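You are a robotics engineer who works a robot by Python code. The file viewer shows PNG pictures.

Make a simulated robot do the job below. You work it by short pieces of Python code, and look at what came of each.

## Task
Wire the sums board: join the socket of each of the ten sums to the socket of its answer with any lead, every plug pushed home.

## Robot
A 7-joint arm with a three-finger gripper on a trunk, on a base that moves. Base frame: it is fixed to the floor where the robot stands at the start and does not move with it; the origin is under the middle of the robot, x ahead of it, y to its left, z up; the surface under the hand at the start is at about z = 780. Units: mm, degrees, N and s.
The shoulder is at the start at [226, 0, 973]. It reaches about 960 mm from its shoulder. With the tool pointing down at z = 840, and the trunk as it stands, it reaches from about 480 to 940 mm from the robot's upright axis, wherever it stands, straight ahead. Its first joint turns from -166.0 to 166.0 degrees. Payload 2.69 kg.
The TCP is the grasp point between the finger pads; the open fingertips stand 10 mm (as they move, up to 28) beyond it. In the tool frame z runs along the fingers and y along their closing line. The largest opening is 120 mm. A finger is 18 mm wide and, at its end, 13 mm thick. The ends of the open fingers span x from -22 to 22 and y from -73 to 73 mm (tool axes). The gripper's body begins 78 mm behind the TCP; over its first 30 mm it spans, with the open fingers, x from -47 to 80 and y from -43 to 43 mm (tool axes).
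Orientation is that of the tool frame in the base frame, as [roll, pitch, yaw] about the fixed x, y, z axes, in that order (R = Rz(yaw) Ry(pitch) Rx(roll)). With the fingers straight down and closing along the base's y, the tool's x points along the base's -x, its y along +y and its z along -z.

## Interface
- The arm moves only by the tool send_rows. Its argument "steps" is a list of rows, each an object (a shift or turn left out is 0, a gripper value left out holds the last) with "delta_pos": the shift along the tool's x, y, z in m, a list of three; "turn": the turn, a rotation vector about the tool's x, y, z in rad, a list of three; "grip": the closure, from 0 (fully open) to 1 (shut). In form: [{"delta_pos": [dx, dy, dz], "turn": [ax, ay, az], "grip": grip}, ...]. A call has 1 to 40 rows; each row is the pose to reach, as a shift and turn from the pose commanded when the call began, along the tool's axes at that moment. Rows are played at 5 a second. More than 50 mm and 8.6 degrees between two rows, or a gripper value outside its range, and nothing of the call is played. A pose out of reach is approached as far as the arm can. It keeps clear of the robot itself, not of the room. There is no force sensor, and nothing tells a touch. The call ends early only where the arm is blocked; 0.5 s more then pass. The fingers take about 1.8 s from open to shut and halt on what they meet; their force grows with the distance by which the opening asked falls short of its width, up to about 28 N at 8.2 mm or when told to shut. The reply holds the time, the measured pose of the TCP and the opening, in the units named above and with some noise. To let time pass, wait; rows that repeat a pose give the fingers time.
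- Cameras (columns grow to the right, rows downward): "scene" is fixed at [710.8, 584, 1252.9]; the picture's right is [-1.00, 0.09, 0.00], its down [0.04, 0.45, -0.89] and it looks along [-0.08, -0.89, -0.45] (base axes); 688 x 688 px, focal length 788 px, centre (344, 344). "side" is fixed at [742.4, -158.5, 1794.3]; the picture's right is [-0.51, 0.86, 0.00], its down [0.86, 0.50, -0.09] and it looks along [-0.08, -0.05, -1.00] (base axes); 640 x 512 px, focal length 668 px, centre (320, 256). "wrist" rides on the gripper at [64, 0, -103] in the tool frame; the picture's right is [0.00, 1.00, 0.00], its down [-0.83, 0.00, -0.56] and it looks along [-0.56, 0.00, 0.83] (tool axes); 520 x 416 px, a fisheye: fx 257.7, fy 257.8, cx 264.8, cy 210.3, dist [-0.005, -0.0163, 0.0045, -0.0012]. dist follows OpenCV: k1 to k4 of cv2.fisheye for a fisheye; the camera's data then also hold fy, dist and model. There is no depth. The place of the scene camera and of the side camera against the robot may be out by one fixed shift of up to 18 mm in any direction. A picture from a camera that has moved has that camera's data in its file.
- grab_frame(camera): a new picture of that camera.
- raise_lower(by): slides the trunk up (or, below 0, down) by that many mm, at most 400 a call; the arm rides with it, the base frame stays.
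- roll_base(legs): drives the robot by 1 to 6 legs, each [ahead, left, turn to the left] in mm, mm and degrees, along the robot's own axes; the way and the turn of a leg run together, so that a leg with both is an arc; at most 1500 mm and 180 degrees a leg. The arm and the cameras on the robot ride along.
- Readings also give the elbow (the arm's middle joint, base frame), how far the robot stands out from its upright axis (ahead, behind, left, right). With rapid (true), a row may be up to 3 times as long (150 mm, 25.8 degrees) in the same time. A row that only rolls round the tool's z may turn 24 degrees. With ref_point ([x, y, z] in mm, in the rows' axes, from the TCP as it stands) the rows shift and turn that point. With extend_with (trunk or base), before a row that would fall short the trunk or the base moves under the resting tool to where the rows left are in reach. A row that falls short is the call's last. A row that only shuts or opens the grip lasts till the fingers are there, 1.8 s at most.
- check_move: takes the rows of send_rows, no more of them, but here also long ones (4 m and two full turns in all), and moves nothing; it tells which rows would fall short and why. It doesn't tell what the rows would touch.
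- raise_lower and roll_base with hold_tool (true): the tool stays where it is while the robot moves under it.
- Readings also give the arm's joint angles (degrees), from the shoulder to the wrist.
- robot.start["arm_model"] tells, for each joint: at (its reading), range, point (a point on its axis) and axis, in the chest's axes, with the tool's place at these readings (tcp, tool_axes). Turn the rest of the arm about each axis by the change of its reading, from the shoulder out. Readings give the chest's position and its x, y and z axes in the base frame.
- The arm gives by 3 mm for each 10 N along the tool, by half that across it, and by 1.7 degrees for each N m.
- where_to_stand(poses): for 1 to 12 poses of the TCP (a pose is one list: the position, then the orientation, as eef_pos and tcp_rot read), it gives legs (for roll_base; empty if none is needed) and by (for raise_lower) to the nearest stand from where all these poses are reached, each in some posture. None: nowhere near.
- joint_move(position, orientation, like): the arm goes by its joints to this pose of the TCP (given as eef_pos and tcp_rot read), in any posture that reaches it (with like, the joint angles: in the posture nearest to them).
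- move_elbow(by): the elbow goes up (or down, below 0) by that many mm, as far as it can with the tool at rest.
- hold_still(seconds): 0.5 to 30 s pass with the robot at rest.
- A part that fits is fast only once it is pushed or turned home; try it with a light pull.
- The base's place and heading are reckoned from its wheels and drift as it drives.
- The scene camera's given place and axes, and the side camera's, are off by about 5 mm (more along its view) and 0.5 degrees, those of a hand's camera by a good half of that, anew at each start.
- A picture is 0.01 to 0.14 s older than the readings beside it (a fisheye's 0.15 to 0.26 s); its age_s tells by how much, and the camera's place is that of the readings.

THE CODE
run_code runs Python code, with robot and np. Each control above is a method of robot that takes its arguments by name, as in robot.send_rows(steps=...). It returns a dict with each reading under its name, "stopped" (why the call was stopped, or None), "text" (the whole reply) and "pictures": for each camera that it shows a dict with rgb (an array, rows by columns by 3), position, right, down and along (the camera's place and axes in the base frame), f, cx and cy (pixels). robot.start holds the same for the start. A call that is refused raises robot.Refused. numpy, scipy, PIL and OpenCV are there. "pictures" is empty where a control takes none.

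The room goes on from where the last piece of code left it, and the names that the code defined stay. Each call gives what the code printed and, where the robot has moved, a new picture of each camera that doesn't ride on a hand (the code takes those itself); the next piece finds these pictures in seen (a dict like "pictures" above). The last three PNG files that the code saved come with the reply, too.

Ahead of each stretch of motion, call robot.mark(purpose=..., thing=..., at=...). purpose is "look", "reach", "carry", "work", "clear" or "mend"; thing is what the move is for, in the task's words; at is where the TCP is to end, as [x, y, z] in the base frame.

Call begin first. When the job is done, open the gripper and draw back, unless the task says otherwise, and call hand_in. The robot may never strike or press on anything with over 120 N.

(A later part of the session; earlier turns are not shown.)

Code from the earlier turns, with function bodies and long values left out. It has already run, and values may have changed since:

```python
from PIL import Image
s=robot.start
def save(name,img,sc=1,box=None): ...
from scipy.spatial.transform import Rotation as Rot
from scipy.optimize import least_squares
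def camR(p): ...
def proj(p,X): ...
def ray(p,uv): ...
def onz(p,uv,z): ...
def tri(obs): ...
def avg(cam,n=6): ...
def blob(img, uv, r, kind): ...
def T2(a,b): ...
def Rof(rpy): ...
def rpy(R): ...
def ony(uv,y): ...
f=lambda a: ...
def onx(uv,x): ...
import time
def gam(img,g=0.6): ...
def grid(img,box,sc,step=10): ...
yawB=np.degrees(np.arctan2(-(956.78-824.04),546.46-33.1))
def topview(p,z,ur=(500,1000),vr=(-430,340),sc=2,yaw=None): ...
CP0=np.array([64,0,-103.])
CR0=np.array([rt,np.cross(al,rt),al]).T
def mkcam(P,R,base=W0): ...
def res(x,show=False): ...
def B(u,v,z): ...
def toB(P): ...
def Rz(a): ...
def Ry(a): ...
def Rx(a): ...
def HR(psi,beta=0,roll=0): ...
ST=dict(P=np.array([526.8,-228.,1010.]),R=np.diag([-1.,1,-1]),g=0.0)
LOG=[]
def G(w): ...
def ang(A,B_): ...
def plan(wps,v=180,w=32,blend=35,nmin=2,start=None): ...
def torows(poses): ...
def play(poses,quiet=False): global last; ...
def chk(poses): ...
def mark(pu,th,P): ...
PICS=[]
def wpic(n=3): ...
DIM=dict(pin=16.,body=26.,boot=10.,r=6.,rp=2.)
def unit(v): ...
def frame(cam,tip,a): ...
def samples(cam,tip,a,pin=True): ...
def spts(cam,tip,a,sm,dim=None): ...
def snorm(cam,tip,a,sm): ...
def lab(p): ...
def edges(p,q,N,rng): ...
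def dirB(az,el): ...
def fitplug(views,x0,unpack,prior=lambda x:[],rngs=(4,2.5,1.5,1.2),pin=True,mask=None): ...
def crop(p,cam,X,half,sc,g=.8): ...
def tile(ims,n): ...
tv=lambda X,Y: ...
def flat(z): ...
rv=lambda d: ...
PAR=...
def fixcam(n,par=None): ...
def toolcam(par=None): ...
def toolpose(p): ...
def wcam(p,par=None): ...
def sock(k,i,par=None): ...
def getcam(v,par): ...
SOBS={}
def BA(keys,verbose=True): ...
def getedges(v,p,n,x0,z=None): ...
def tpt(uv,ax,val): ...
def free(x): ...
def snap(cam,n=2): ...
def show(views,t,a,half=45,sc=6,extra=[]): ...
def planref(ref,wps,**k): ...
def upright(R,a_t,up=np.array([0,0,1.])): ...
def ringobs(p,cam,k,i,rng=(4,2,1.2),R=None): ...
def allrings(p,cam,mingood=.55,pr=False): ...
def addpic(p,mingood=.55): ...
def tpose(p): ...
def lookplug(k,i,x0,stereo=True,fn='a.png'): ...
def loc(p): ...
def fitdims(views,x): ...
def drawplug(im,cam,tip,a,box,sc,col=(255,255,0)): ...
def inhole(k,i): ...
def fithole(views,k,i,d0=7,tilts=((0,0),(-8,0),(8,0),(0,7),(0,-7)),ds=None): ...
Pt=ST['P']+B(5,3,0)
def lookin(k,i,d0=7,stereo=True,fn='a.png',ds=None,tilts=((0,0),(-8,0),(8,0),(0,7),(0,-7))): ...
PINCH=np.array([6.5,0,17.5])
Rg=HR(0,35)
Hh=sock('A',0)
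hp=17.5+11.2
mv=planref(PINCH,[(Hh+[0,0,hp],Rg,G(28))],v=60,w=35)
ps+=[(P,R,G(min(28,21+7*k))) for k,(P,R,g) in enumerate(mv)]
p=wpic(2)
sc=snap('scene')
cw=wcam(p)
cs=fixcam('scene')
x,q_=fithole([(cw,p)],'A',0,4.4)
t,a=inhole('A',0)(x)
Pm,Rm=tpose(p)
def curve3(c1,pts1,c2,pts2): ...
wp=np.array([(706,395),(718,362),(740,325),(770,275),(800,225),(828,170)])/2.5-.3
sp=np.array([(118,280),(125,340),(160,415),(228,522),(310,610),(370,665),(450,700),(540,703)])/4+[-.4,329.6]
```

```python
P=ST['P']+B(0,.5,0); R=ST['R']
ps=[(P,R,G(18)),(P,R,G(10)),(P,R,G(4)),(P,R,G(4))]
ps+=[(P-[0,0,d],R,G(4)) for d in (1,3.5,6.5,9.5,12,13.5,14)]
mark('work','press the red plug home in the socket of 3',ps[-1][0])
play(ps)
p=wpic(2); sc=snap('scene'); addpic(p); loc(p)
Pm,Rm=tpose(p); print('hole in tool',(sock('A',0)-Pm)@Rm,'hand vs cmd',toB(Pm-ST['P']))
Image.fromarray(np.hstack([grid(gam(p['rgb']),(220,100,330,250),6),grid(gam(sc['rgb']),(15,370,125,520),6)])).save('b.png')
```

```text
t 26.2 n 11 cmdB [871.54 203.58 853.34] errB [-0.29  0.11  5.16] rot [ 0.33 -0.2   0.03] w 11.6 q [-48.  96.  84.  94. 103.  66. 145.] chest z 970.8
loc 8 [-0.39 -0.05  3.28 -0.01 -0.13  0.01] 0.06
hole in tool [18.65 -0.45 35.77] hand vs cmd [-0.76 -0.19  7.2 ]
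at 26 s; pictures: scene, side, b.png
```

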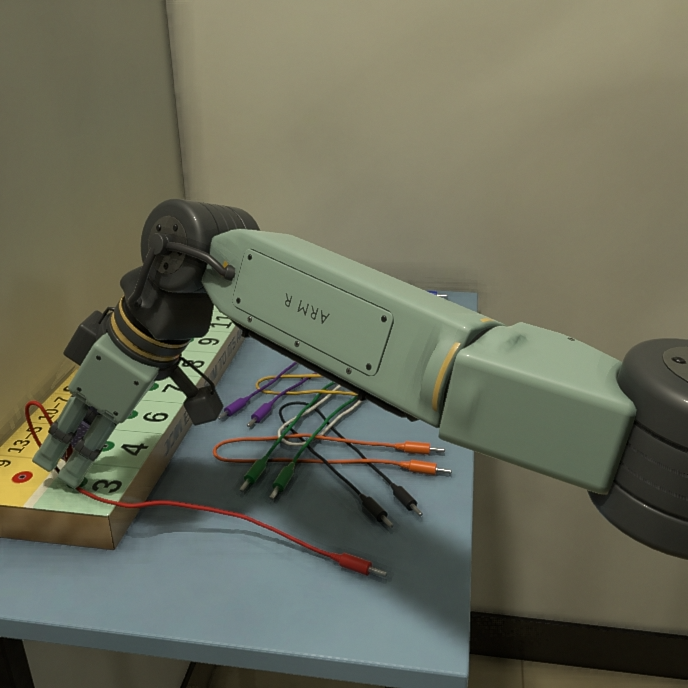

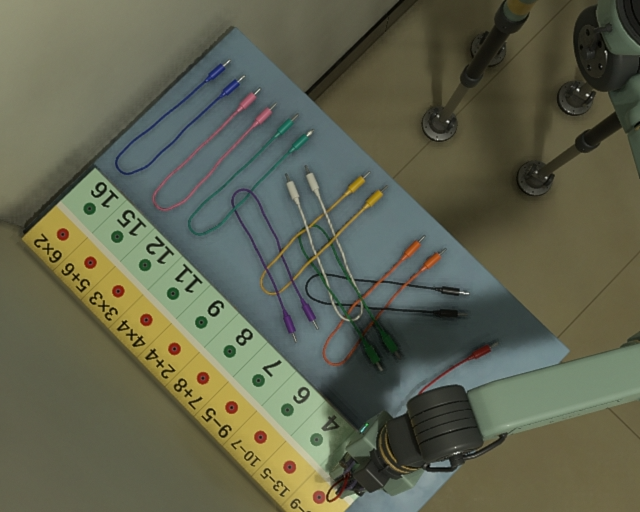

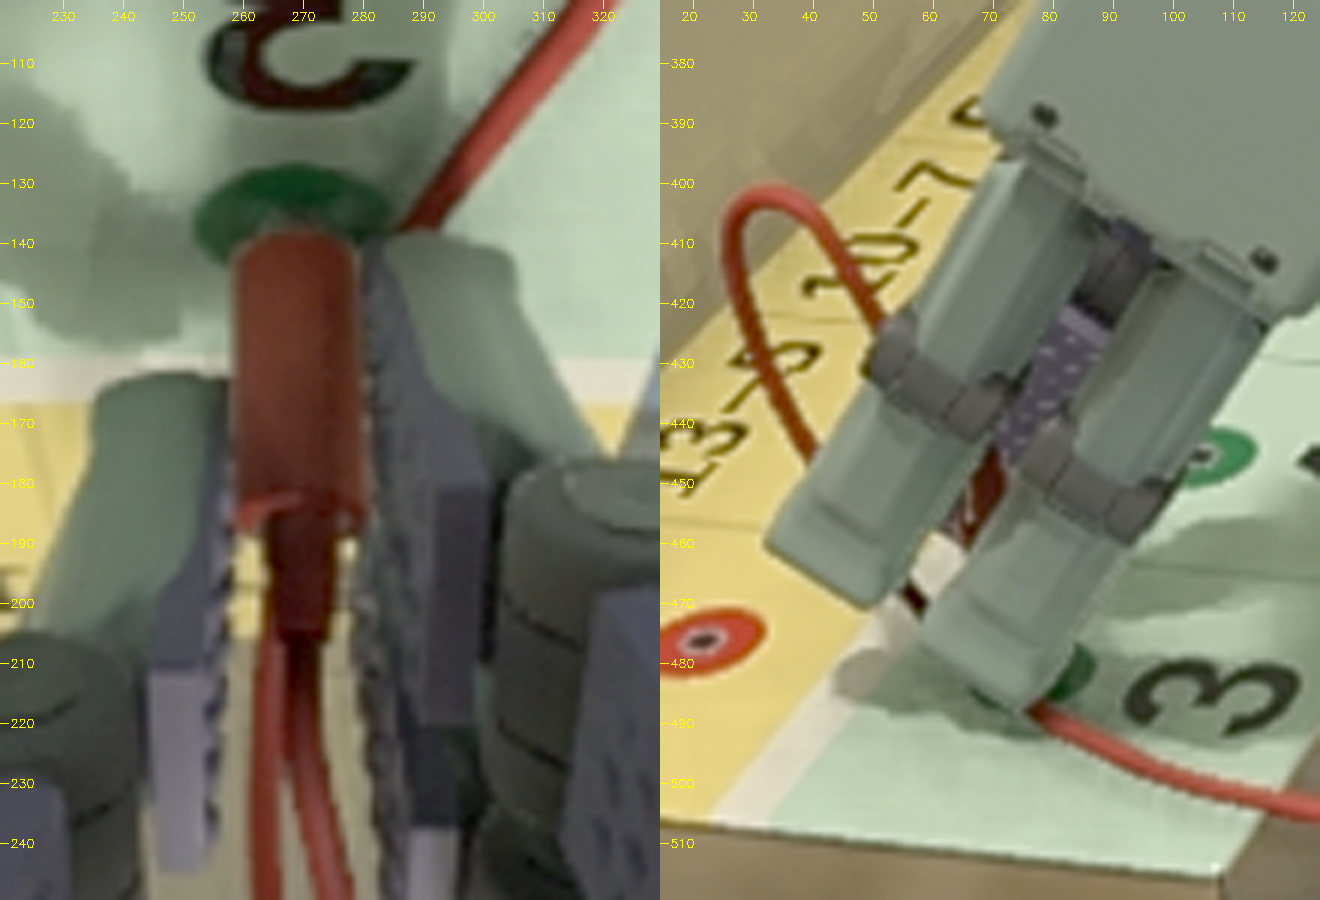

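```python
time.sleep(.5)
r_=robot.grab_frame(camera='wrist'); print(r_['text'], r_['pictures']['wrist']['age_s'])
p=wpic(4); sc=snap('scene',4); addpic(p); PAR['e%d'%p['id']]=np.zeros(6)
def loc(p,sp=.7,sr=.25):
    if p['id'] not in SOBS: return
    ob=SOBS[p['id']]; ks=list(ob); uv=np.array([ob[k] for k in ks]); X=[sock(*k) for k in ks]; key='e%d'%p['id']
    def f(e): par=dict(PAR); par[key]=e; return np.r_[((proj(wcam(p,par),X)-uv)/.15).ravel(),e/[sp,sp,sp,sr,sr,sr]]
    o=least_squares(f,np.zeros(6),loss='soft_l1'); PAR[key]=o.x; print('loc',len(ks),o.x,round(float(np.std(o.fun[:-6]))*.15,2))
loc(p,3)
Pm,Rm=tpose(p); print('hole in tool',(sock('A',0)-Pm)@Rm,'hand vs cmd',toB(Pm-ST['P']))
Rr=camR(p)@CR0.T; print('cam reading',toB(p['position']-Rr@CP0-ST['P']))
cw=wcam(p); cs=fixcam('scene')
x,q_=fithole([(cw,p)],'A',0,ds=[10,13,15.6]); print(x,q_)
t,a=inhole('A',0)(x); print('tool tip',(t-Pm)@Rm,a@Rm,'body top',(t+41*a-Pm)@Rm)
Image.fromarray(show([(cw,p),(cs,sc)],t,a,half=35,sc=10,extra=[sock('A',0)])).save('a.png')
wp=np.array([(290,134),(300,120.5),(310,109),(318,100)])
sp=np.array([(56,469),(77,488),(90,494),(100,499),(112,502.5),(125,504)])
for X,e in curve3(cw,wp,cs,sp): print(toB(X-sock('A',0)),'tool',(X-Pm)@Rm,e)
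```

```text
taken 0.183
loc 8 [-0.56  0.03  3.4   0.01 -0.17  0.03] 0.05
hole in tool [18.58 -0.51 35.96] hand vs cmd [-0.95 -0.15  7.32]
cam reading [-0.72  0.19  7.05]
[  8.81 -11.56   0.43   0.05   0.02] 26.2014587894819
tool tip [22.1  -0.59 44.05] [-0.4   0.01 -0.91] body top [ 5.55 -0.12  6.54]
[-6.46 11.27  2.42] tool [22.45 10.79 30.3 ] 0.0
[-17.17  15.36   2.01] tool [31.42 14.91 24.46] 0.1
[-26.    19.13   2.  ] tool [38.62 18.71 19.37] 0.1
[-32.31  21.94   1.96] tool [43.79 21.53 15.76] 0.0
at 26 s; pictures: a.png
```

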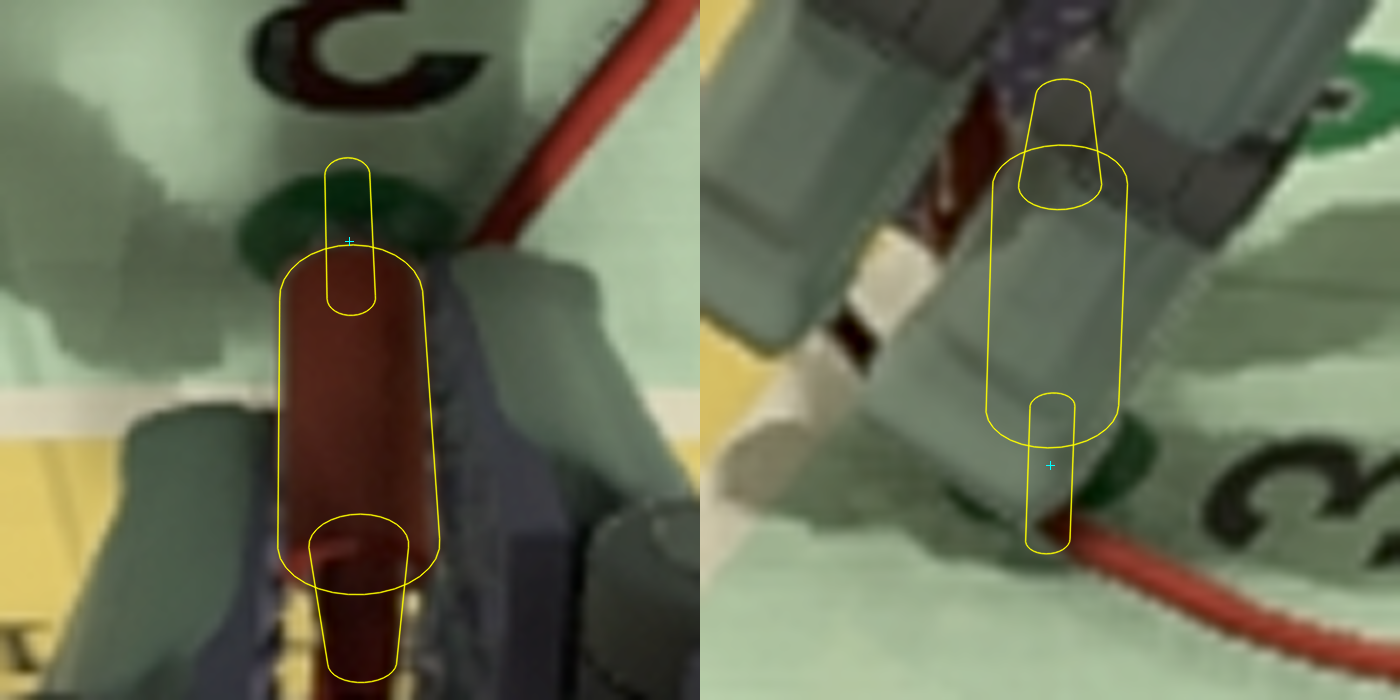

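```python
PINCH=np.array([6.5,0,21.]); R=ST['R']; Hh=sock('A',0)+B(.5,.3,0)
Pn=Hh+[0,0,26]-R@PINCH
ps=[(ST['P']+[0,0,4],R,G(4)),(ST['P']+[0,0,7],R,G(9)),(ST['P']+[0,0,7.5],R,G(16)),((ST['P']+[0,0,7.5]+Pn)/2,R,G(16)),(Pn,R,G(16)),(Pn,R,G(9)),(Pn,R,G(4)),(Pn,R,G(4))]
ps+=[(Pn-[0,0,d],R,G(4)) for d in (1.5,4,6.5,8)]
mark('mend','grip the red plug higher and press it home in the socket of 3',ps[-1][0])
play(ps)
def lookhome(k,i,fn='a.png',ds=(10,13,15.6)):
    p=wpic(3); addpic(p); loc(p,3); cw=wcam(p); Pm,Rm=tpose(p)
    print('hand vs cmd',toB(Pm-ST['P']),'hole in tool',(sock(k,i)-Pm)@Rm)
    f=inhole(k,i); best=None
    for d in ds:
        x,E,er=fitplug([(cw,p)],[d,0,0,0,0],f,prior=lambda x:[x[1]/.5,x[2]/.7,x[3]/.1,x[4]/.15],mask=lambda q,sm:np.array([(1. if m[3]=='cap' else .3) if m[0]=='b' else 0. for m in sm]))
        t,a=f(x); cam,sm,e,N,w=E[0]; r_=((proj(cam,spts(cam,t,a,sm))-e)*N).sum(1); sc_=(w*np.exp(-.5*(r_/.4)**2)).sum()
        if best is None or sc_>best[0]: best=(sc_,x)
    x=best[1]; t,a=f(x); print('gap',round(DIM['pin']-x[0],2),x[1:],round(best[0],1))
    im,box=crop(p,cw,t+26*a,50,7,.6); im2=im.copy(); drawplug(im,cw,*f([DIM['pin'],0,0,0,0]),box,7)
    Image.fromarray(np.hstack([im2,im])).save(fn); return p,x
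p,x=lookhome('A',0)
```

```text
t 29.9 n 12 cmdB [870.03 203.38 859.51] errB [1.34 0.24 3.49] rot [ 0.  -0.6  0.2] w 11.6 q [-49.  96.  84.  94. 103.  66. 145.] chest z 970.6
loc 5 [-1.41  0.33  4.08 -0.12 -0.28  0.03] 0.05
hand vs cmd [-0.63 -0.08  6.81] hole in tool [21.12 -0.18 41.14]
gap 2.68 [ 0.14  0.18 -0.02  0.1 ] 18.1
at 30 s; pictures: scene, side, a.png
```

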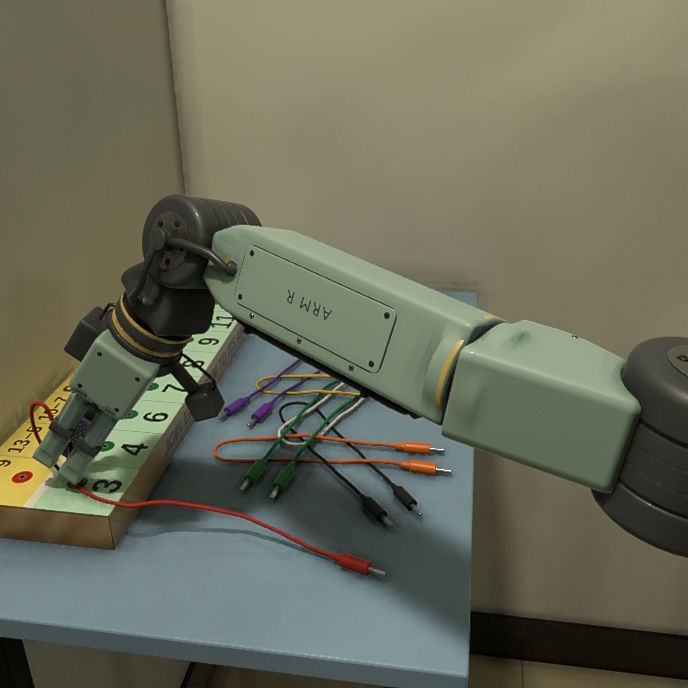

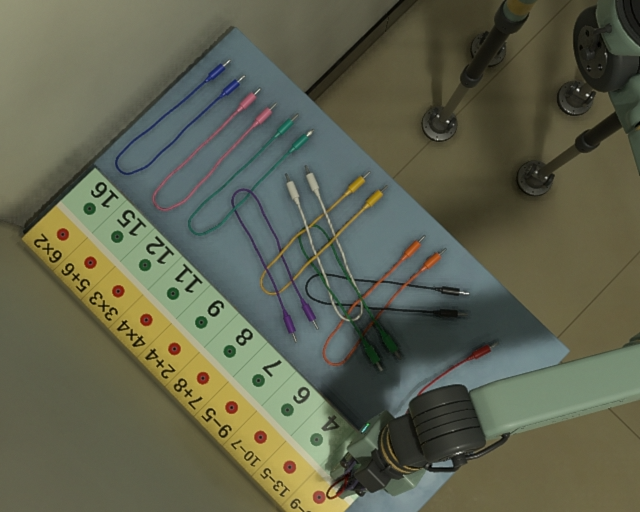

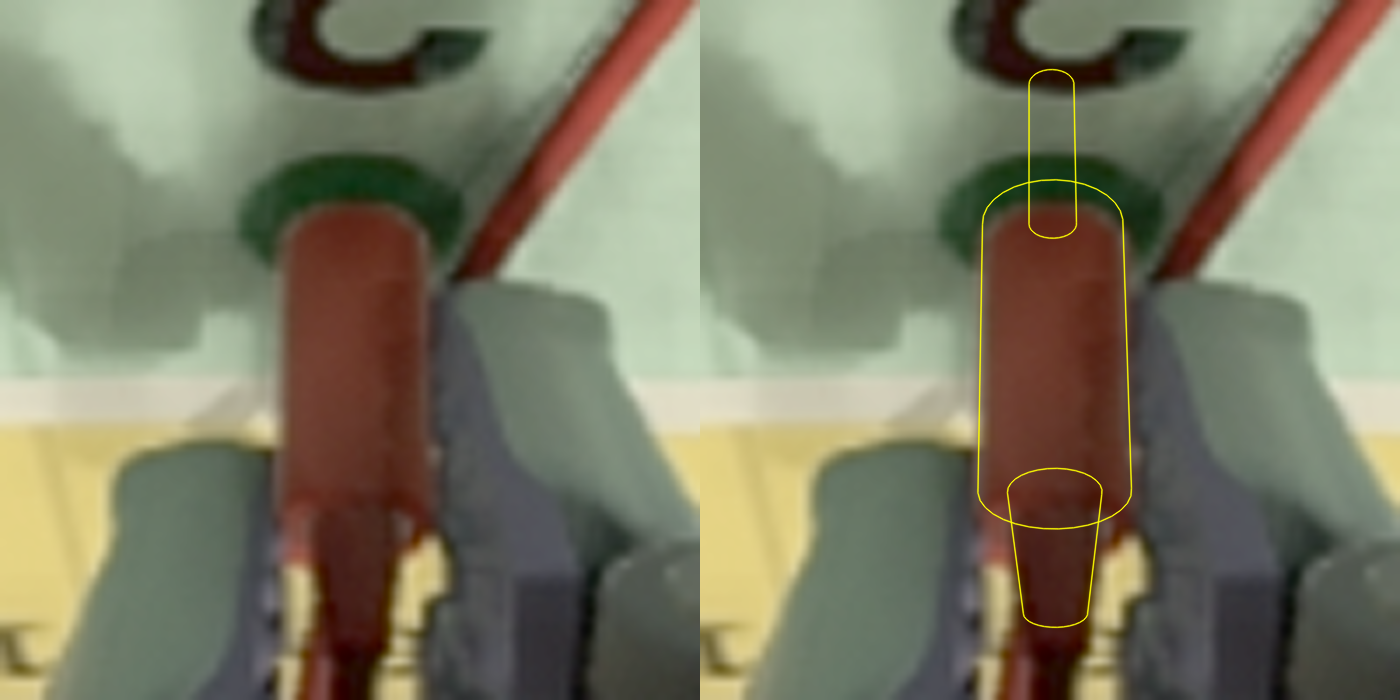

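```python
P=ST['P'].copy(); R=ST['R']
ps=[(P+B(d,0,0),R,G(4)) for d in (.8,1.6,2.2)]
mark('work','press the red plug home in the socket of 3',ps[-1][0])
play(ps)
p,x=lookhome('A',0)
```

```text
t 30.7 n 3 cmdB [872.23 203.38 859.51] errB [-0.85 -0.18  4.79] rot [ 0.  -0.1  0.3] w 11.6 q [-48.  96.  84.  93. 102.  66. 146.] chest z 970.6
loc 9 [-1.87  0.57  1.6  -0.11 -0.28  0.01] 0.06
hand vs cmd [-2.44 -0.07  4.57] hole in tool [19.94 -0.19 39.2 ]
gap 0.59 [-0.1   0.04  0.01  0.05] 18.3
at 31 s; pictures: scene, side, a.png
```

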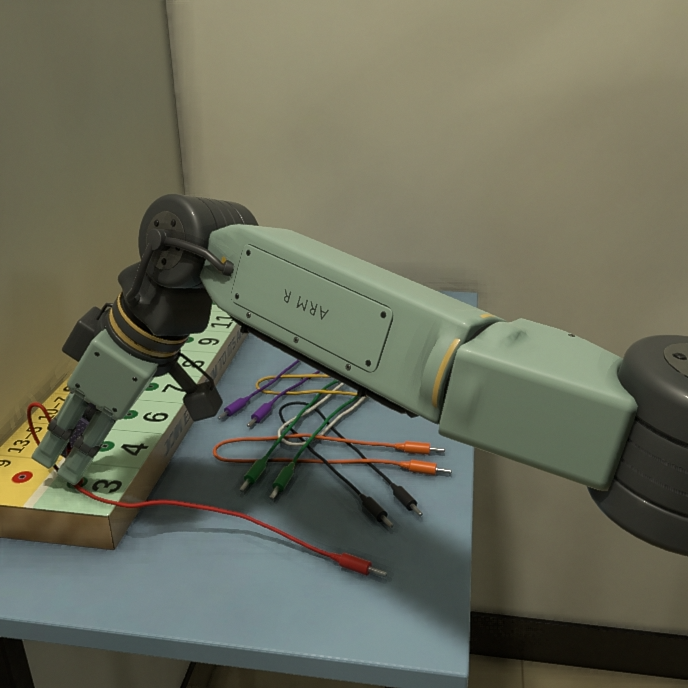

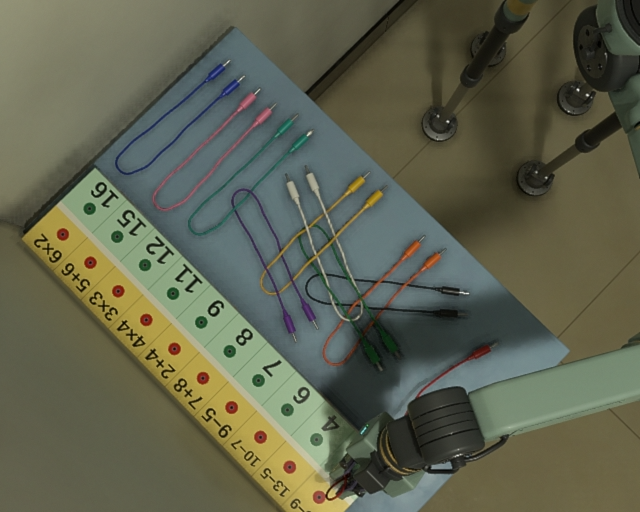

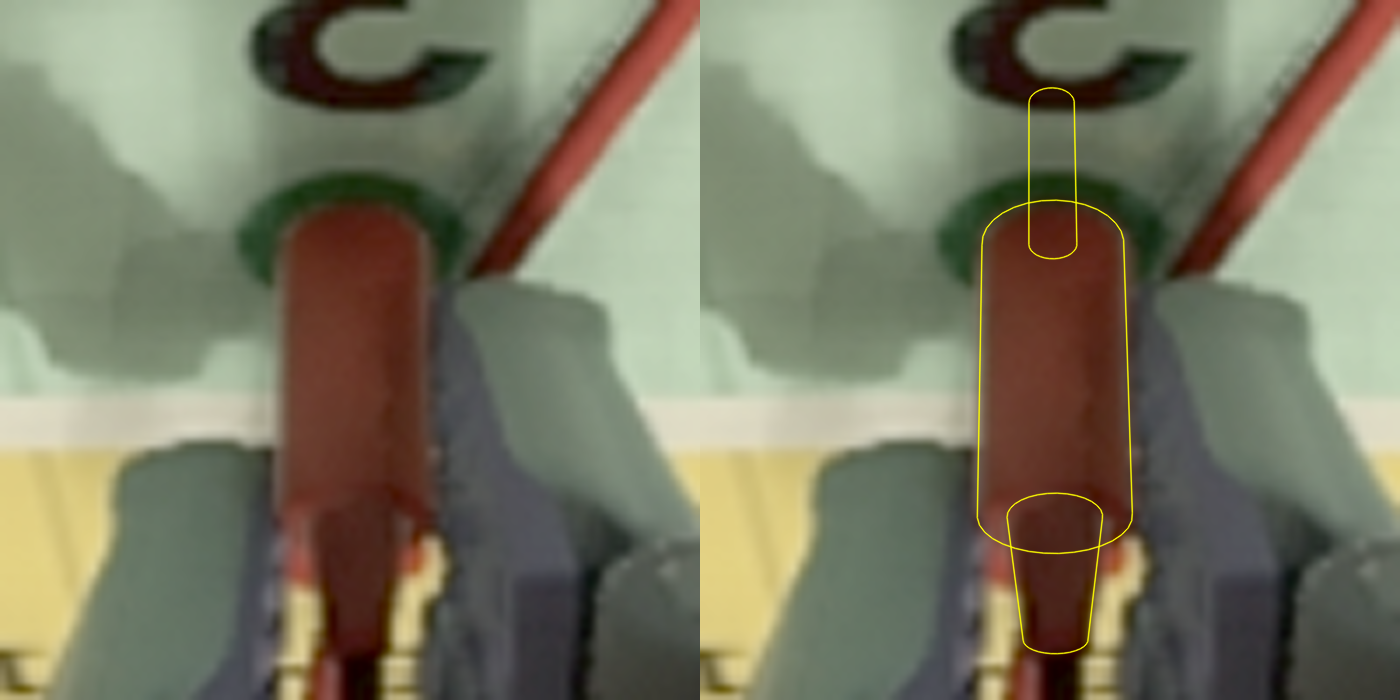

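```python
P=ST['P'].copy(); R=ST['R']
ps=[(P+B(*d),R,G(4)) for d in ((0.1,0,-1),(.2,0,-2),(.2,0,-2.5))]
mark('work','press the red plug home in the socket of 3',ps[-1][0])
play(ps)
p,x=lookhome('A',0)
```

```text
t 31.6 n 3 cmdB [872.43 203.38 857.01] errB [-0.93 -0.25  6.79] rot [ 0.08 -0.2   0.15] w 11.6 q [-48.  96.  84.  94. 103.  66. 145.] chest z 970.8
loc 8 [-1.08  0.72  2.76 -0.01 -0.17  0.06] 0.08
hand vs cmd [-1.98  0.07  6.69] hole in tool [20.2  -0.42 38.54]
gap 0.68 [-0.08  0.1   0.01  0.16] 16.1
at 32 s; pictures: scene, side, a.png
```

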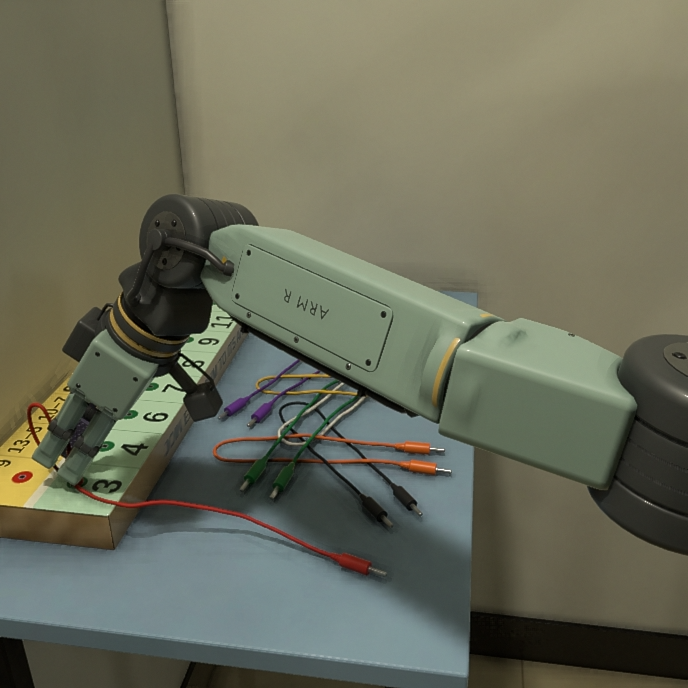

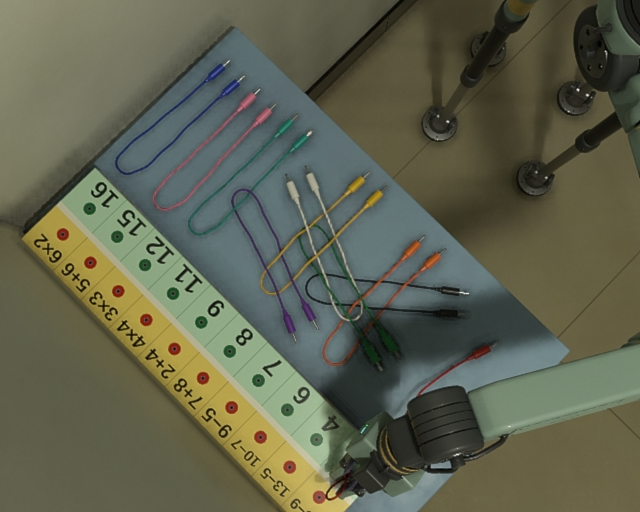

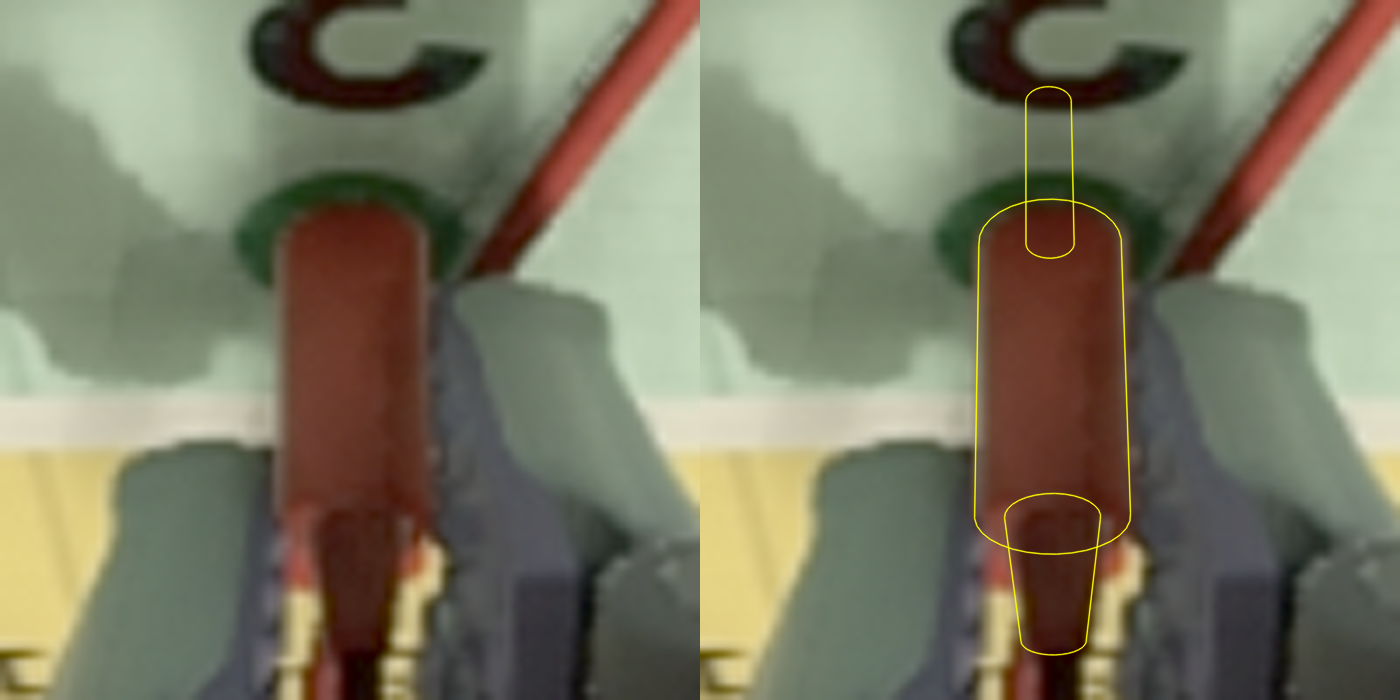

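```python
P=ST['P'].copy(); R=ST['R']
ps=[(P+B(*d),R,G(4)) for d in ((-.6,0,2.5),(-1.4,0,5.5),(-1.8,0,7.3))]
mark('work','light pull on the red plug in the socket of 3',ps[-1][0])
play(ps)
p,x=lookhome('A',0)
sc=snap('scene'); sd=snap('side')
cs,cd=fixcam('scene'),fixcam('side')
X,e=tri([(cs,np.array([357.,565])),(cd,np.array([480.,352]))]); print(toB(X),e)
Image.fromarray(np.hstack([grid(gam(sc['rgb']),(230,490,410,610),5),grid(gam(sd['rgb']),(400,320,520,440),5)])).save('b.png')
```

```text
t 32.4 n 3 cmdB [870.63 203.38 864.31] errB [ 0.77 -0.27 -0.51] rot [ 0.08 -0.3   0.16] w 11.6 q [-49.  96.  84.  94. 102.  66. 145.] chest z 971.1
loc 9 [-0.5   0.44  0.29  0.11 -0.24  0.13] 0.07
hand vs cmd [-0.18 -0.02 -0.65] hole in tool [20.23 -0.43 38.48]
gap 0.68 [-0.04  0.48  0.    0.06] 15.5
[616.1  231.72 784.63] [array([-1.7,  0.2]), array([ 0.5, -0.8])]
at 32 s; pictures: scene, side, a.png, b.png
```

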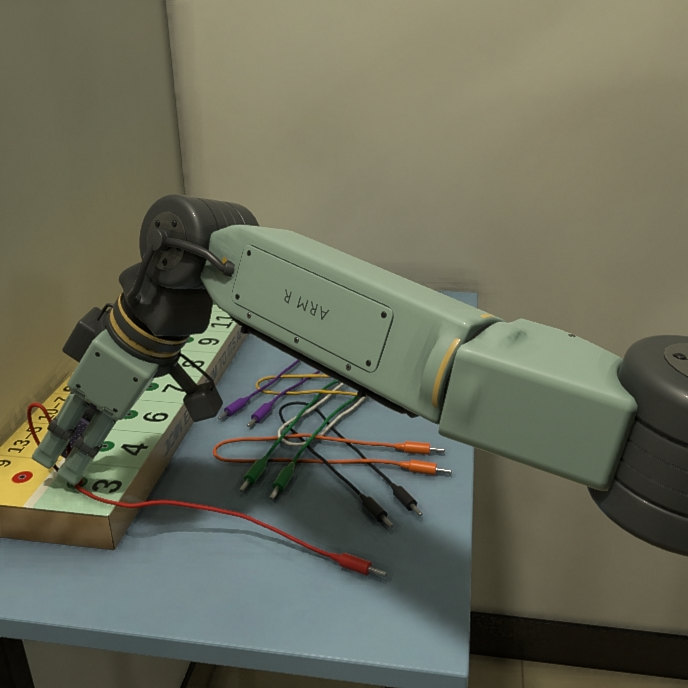

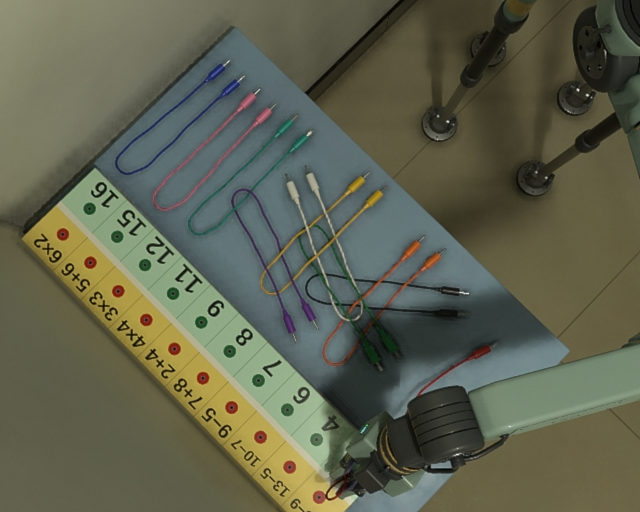

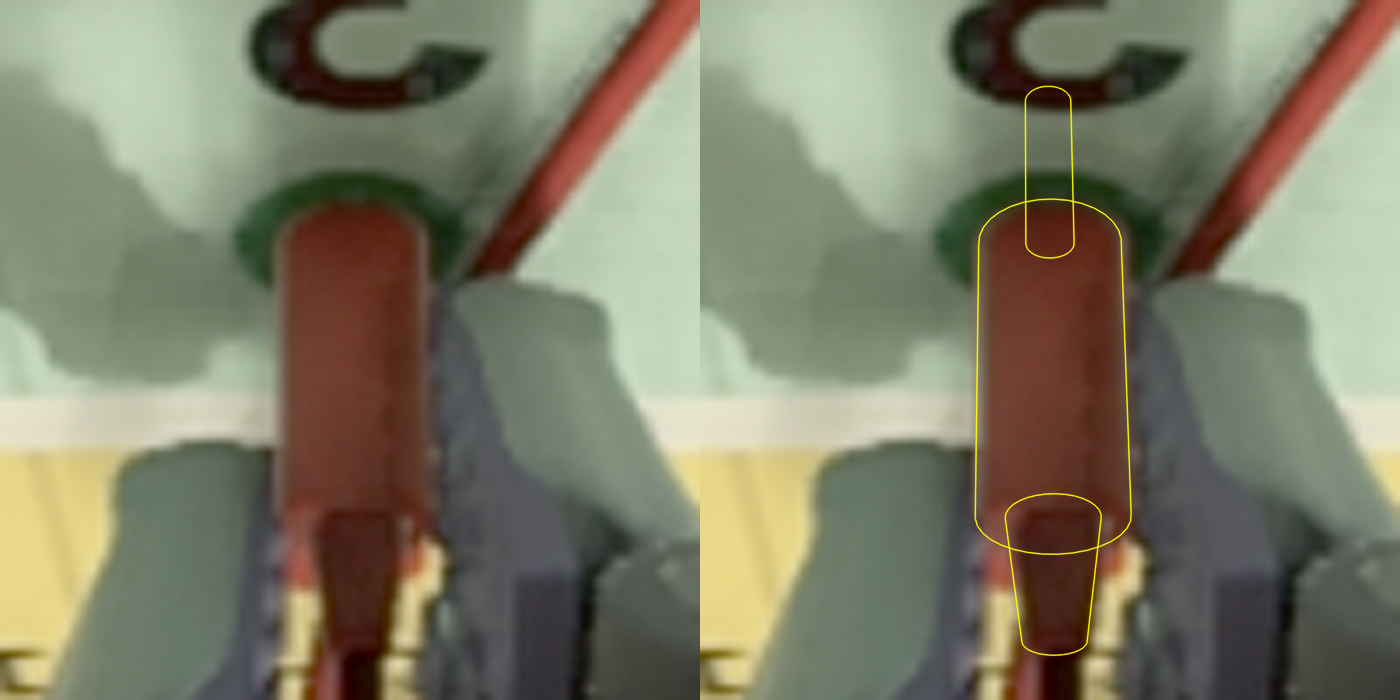

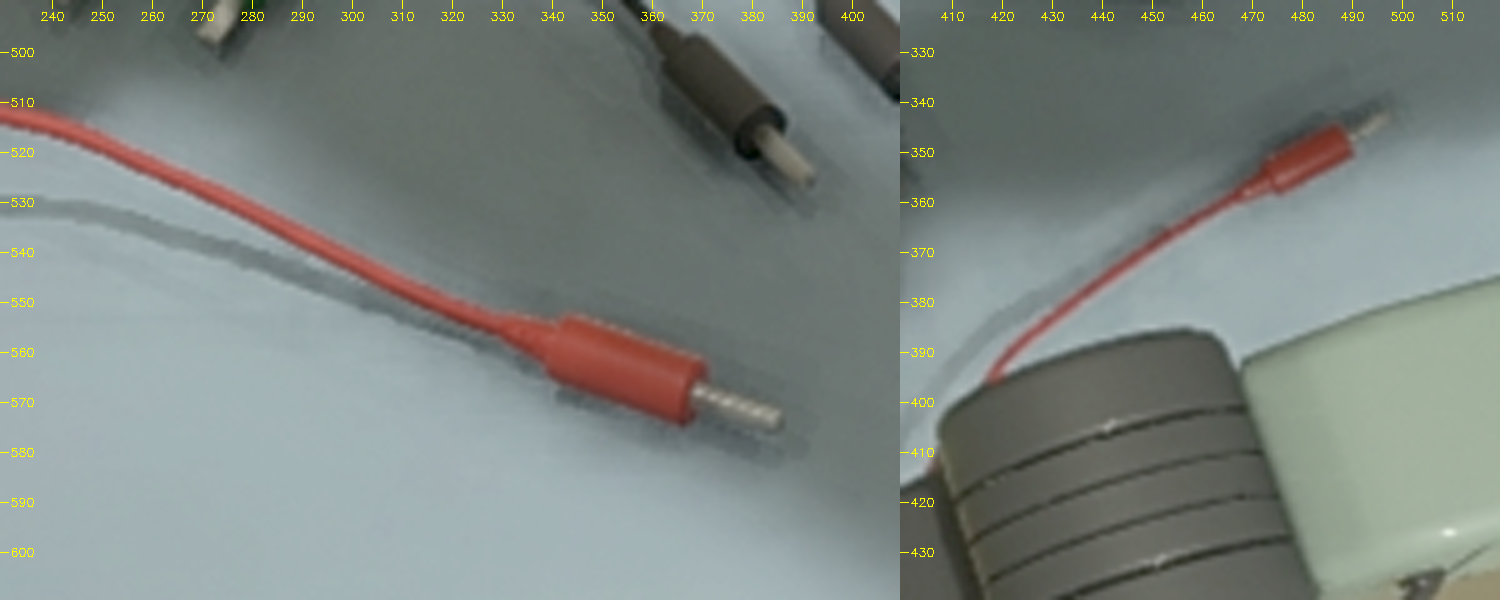

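```python
def lying(x): return B(x[0],x[1],x[2]),dirB(x[3],x[4])
def lieprior(x):
    e=np.radians(x[4]); lo=min(x[2]+DIM['pin']*np.sin(e),x[2]+41*np.sin(e))-DIM['r']*np.cos(e)
    return [(lo-PAR['tz'][0])/.4,x[4]/6]
x,E,er=fitplug([(cs,sc),(cd,sd)],[588,240,786,-17,3],lying,prior=lieprior); print(x,er)
t,a=lying(x)
Image.fromarray(show([(cs,sc),(cd,sd)],t,a)).save('a.png')
wp=[(328,554),(310,547),(290,537.5),(270,528),(250,519),(232,512.5)]
sp=[(470,357),(460,363),(450,369),(440,375.5),(430,384),(422,391),(417.5,396)]
for X,e in curve3(cs,wp,cd,sp): print(toB(X),round(float(np.linalg.norm(X-t)-51),1),e)
am=s['arm_model']
def fk(q,chest=np.array([126.6,.1,971.8])):
    pts=np.array(am['point'],float); axs=np.array(am['axis'],float); tcp=np.array(am['tcp']); T=np.array(am['tool_axes']).T
    M=np.eye(3); o=np.zeros(3); J=[];A=[]
    for j in range(7):
        J.append(M@pts[j]+o); A.append(M@axs[j])
        Rj=Rot.from_rotvec(unit(axs[j])*np.radians(q[j]-am['at'][j])).as_matrix()
        o=o+M@(pts[j]-Rj@pts[j]); M=M@Rj
    return M@tcp+o+chest,M@T,np.array(J)+chest,np.array(A)
for L in LOG[:4]:
    P_,R_,J,A=fk(L['r']['joint angles'],np.array(L['r']['chest position'])); print(P_-L['P'],ang(R_,L['R']),J[3],L['r']['elbow'])
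```

```text
[589.67 241.22 787.57 -18.9   -1.54] 0.10562839933945735
[640.92 224.25 786.92] 3.0 0.0
[657.56 219.66 788.45] 20.2 0.0
[676.42 214.42 792.05] 39.9 0.0
[695.05 210.62 797.06] 59.1 0.0
[713.6  207.97 802.56] 78.2 0.0
[730.02 206.95 806.92] 94.8 0.0
[ 0.86  1.45 -1.52] 0.3023192621313504 [ 373.54  324.57 1034.78] [372.8, 324.2, 1033.5]
[ 0.12 -0.17  0.58] 0.11231043283778608 [ 373.33  328.71 1007.42] [372.9, 330.4, 1008.8]
[ 0.96 -0.14 -1.8 ] 0.13563835907903057 [ 490.16  240.68 1031.34] [492.3, 240.5, 1032.0]
[ 1.1  -0.51 -0.63] 0.14762687919671563 [412.27 290.47 861.77] [410.7, 290.8, 862.8]
at 32 s; pictures: a.png
```

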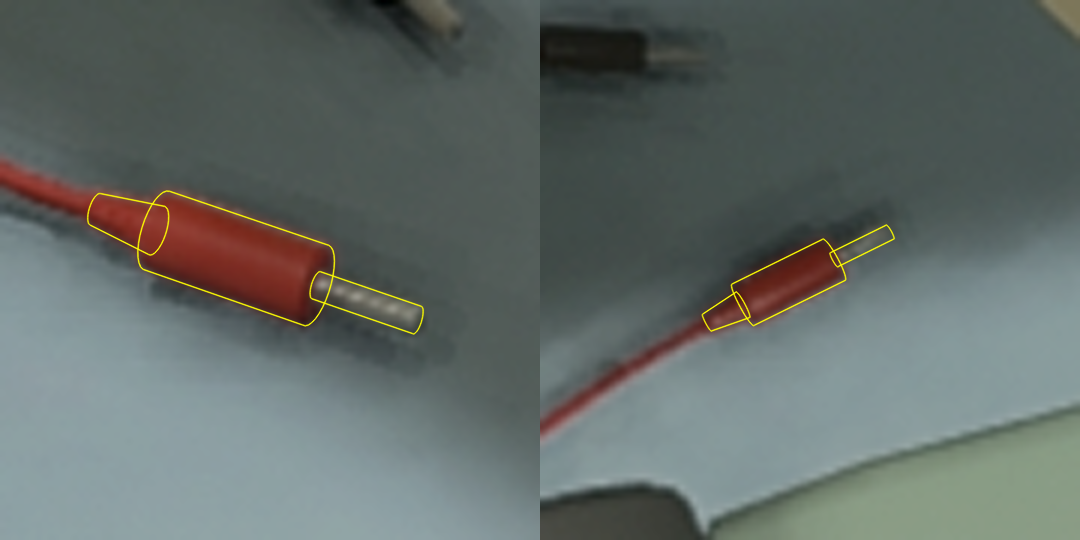

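```python
TZ=PAR['tz'][0]
print(tpt((273,140),0,21.25), toB(tpose(PICS[2])[0]))
def pinchpose(u,v,psi,bp=-10,extra=0.,roll=0):
    R=HR(psi,bp,roll)
    P=B(u,v,0)-R@np.array([0,0,24.2])
    low=min((R@np.array([x_,y_,24.2]))[2] for x_,y_ in ((-22,1.5),(22,1.5),(-22,12),(22,12),(9,-12),(-9,-12)))
    P[2]=TZ+extra-low
    return P,R
def closerows(P,R): return [(P+[0,0,1],R,G(5)),(P,R,1.0),(P,R,1.0)]
def leave(w=22,d=55):
    "open at the socket and draw back along the fingers"
    return [(ST['P'],ST['R'],G(w-4))],(ST['P']-ST['R'][:,2]*d,ST['R'],G(w))
Pg,Rg=pinchpose(664.5,217.7,-15.5,-12,1.0)
first,wp=leave()
ps1=first+plan([wp,(Pg+B(25,0,85),HR(-12,-5),G(20)),(Pg+[0,0,2],Rg,G(13))],v=150,blend=45,start=dict(P=ST['P'],R=ST['R'],g=G(22)))
print(chk(ps1))
mark('reach','red lead, second plug',Pg)
play(ps1+closerows(Pg,Rg))
p=wpic(2); save('a.png',gam(p['rgb'],.8),2.2)
```

```text
[21.25  1.61 23.18] [620.5  295.9  806.42]
every row is in reach
t 37.3 n 20 cmdB [669.35 216.36 810.36] errB [-1.13 -0.81  0.64] rot [-0.05 -0.19 -0.  ] w 2.8 q [-52. 101.  89.  99.  76. 101. 163.] chest z 971.2
at 37 s; pictures: scene, side, a.png
```

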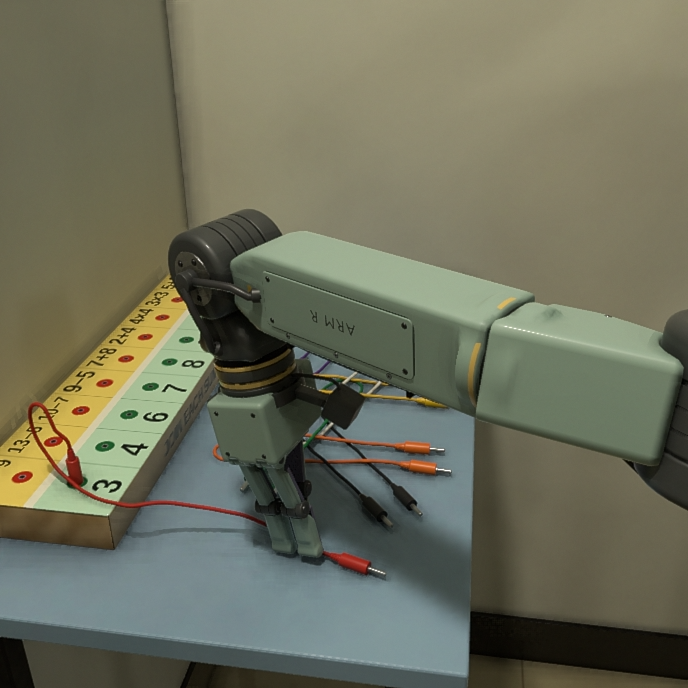

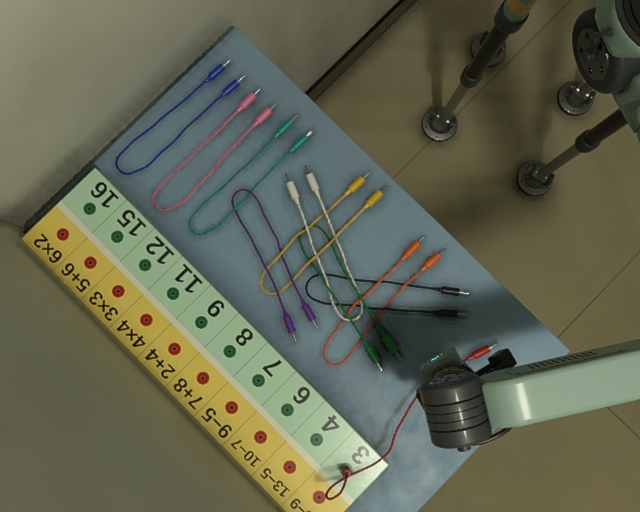

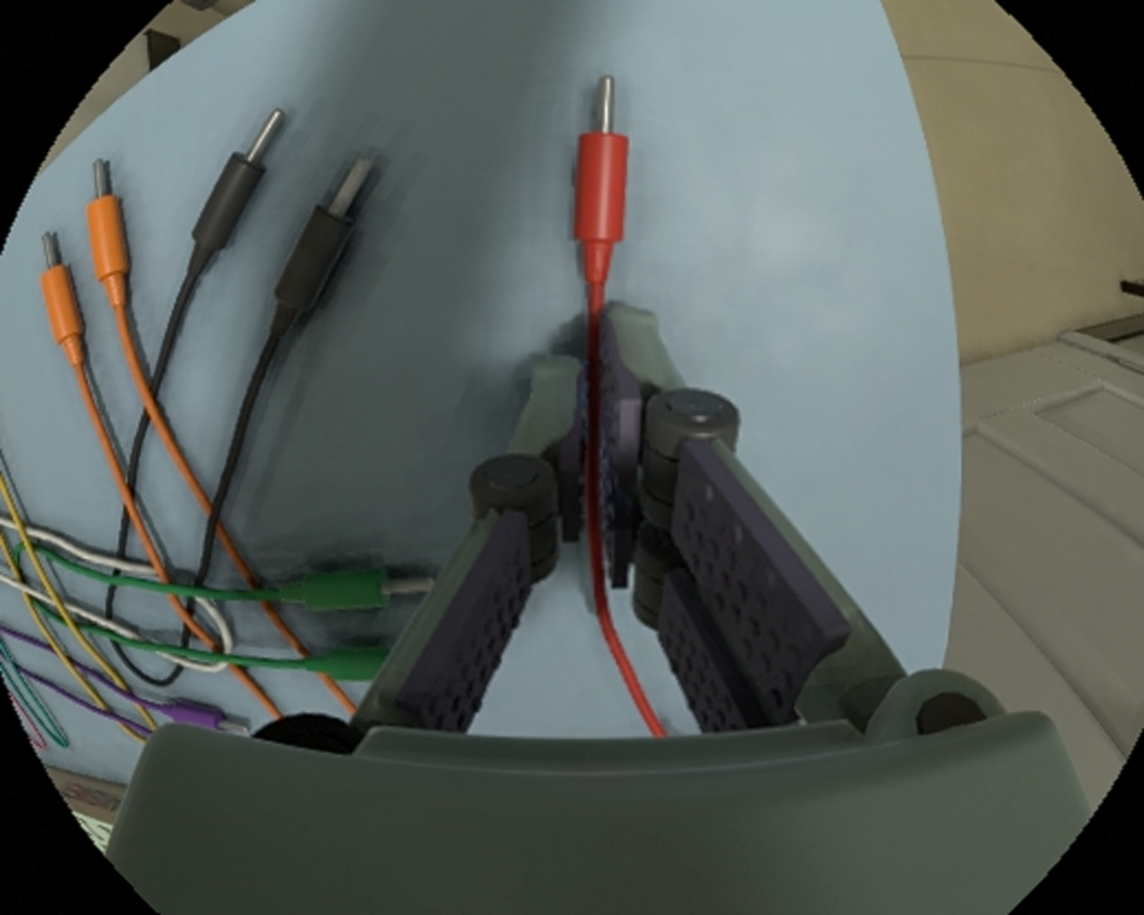

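```python
def inhand(p,x0,lie=True):
    cw=wcam(p); x,E,er=fitplug([(cw,p)],x0,lying,prior=(lambda x:[k*.4 for k in lieprior(x)]) if lie else (lambda x:[]))
    t,a=lying(x); Pm,Rm=tpose(p); print('in hand',x,round(er,2),'tip',(t-Pm)@Rm,'axis',a@Rm)
    return (t-Pm)@Rm,a@Rm,(cw,t,a)
def droop(tip_t,a_t,deg):
    piv=np.array([14.,0,22]); M=Ry(-deg); return piv+M@(tip_t-piv),M@a_t
def target(k,i,tip_t,a_t,psi=0,lean=10,h=9):
    up=Rz(yawB+psi)@np.array([np.sin(np.radians(lean)),0,np.cos(np.radians(lean))])
    R=upright(HR(psi,70),a_t,up); return sock(k,i)+[0,0,h],R
tip_t,a_t,(cw,t,a)=inhand(p,[589.7,241.2,787.5,-18.9,0])
Image.fromarray(show([(cw,p)],t,a)).save('a.png')
tip_t,a_t=droop(tip_t,a_t,3); print(tip_t,a_t)
T,Rt=target('S',2,tip_t,a_t,0,10,12); Pt=T-Rt@tip_t; print(toB(Pt),toB(Rt[:,2]))
ps=plan([(ST['P']+B(15,-15,85),HR(-10,5),1),(B(790,90,950),HR(0,45),1),(Pt+B(-8,0,30),Rt,1),(Pt,Rt,1)],v=140,blend=50)
print(chk(ps)); print(np.array([toB(P+R@tip_t) for P,R,g in ps]))
```

```text
in hand [589.99 240.22 784.63 -18.31   1.42] 0.09 tip [75.38  3.02 42.71] axis [-0.97 -0.05 -0.23]
[74.21  3.02 45.89] [-0.96 -0.05 -0.28]
[921.95  86.76 919.48] [ 0.9  -0.01 -0.44]
every row is in reach
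[[591.34 240.83 781.85]
 [593.32 238.61 787.39]
 [597.78 233.79 799.4 ]
 [604.82 226.72 816.58]
 [615.8  216.51 831.42]
 [631.15 202.92 841.  ]
 [650.87 186.   845.44]
 [673.12 167.49 847.68]
 [695.99 149.1  850.65]
 [719.4  130.85 854.4 ]
 [743.92 114.04 858.42]
 [770.95 101.6  861.33]
 [800.39  93.58 862.88]
 [832.16  89.91 862.91]
 [865.01  88.29 862.41]
 [897.87  86.7  862.34]
 [921.6   85.65 856.16]
 [927.82  85.54 841.49]
 [929.86  85.54 833.86]
 [930.2   85.54 832.58]]
at 37 s; pictures: scene, side, a.png
```

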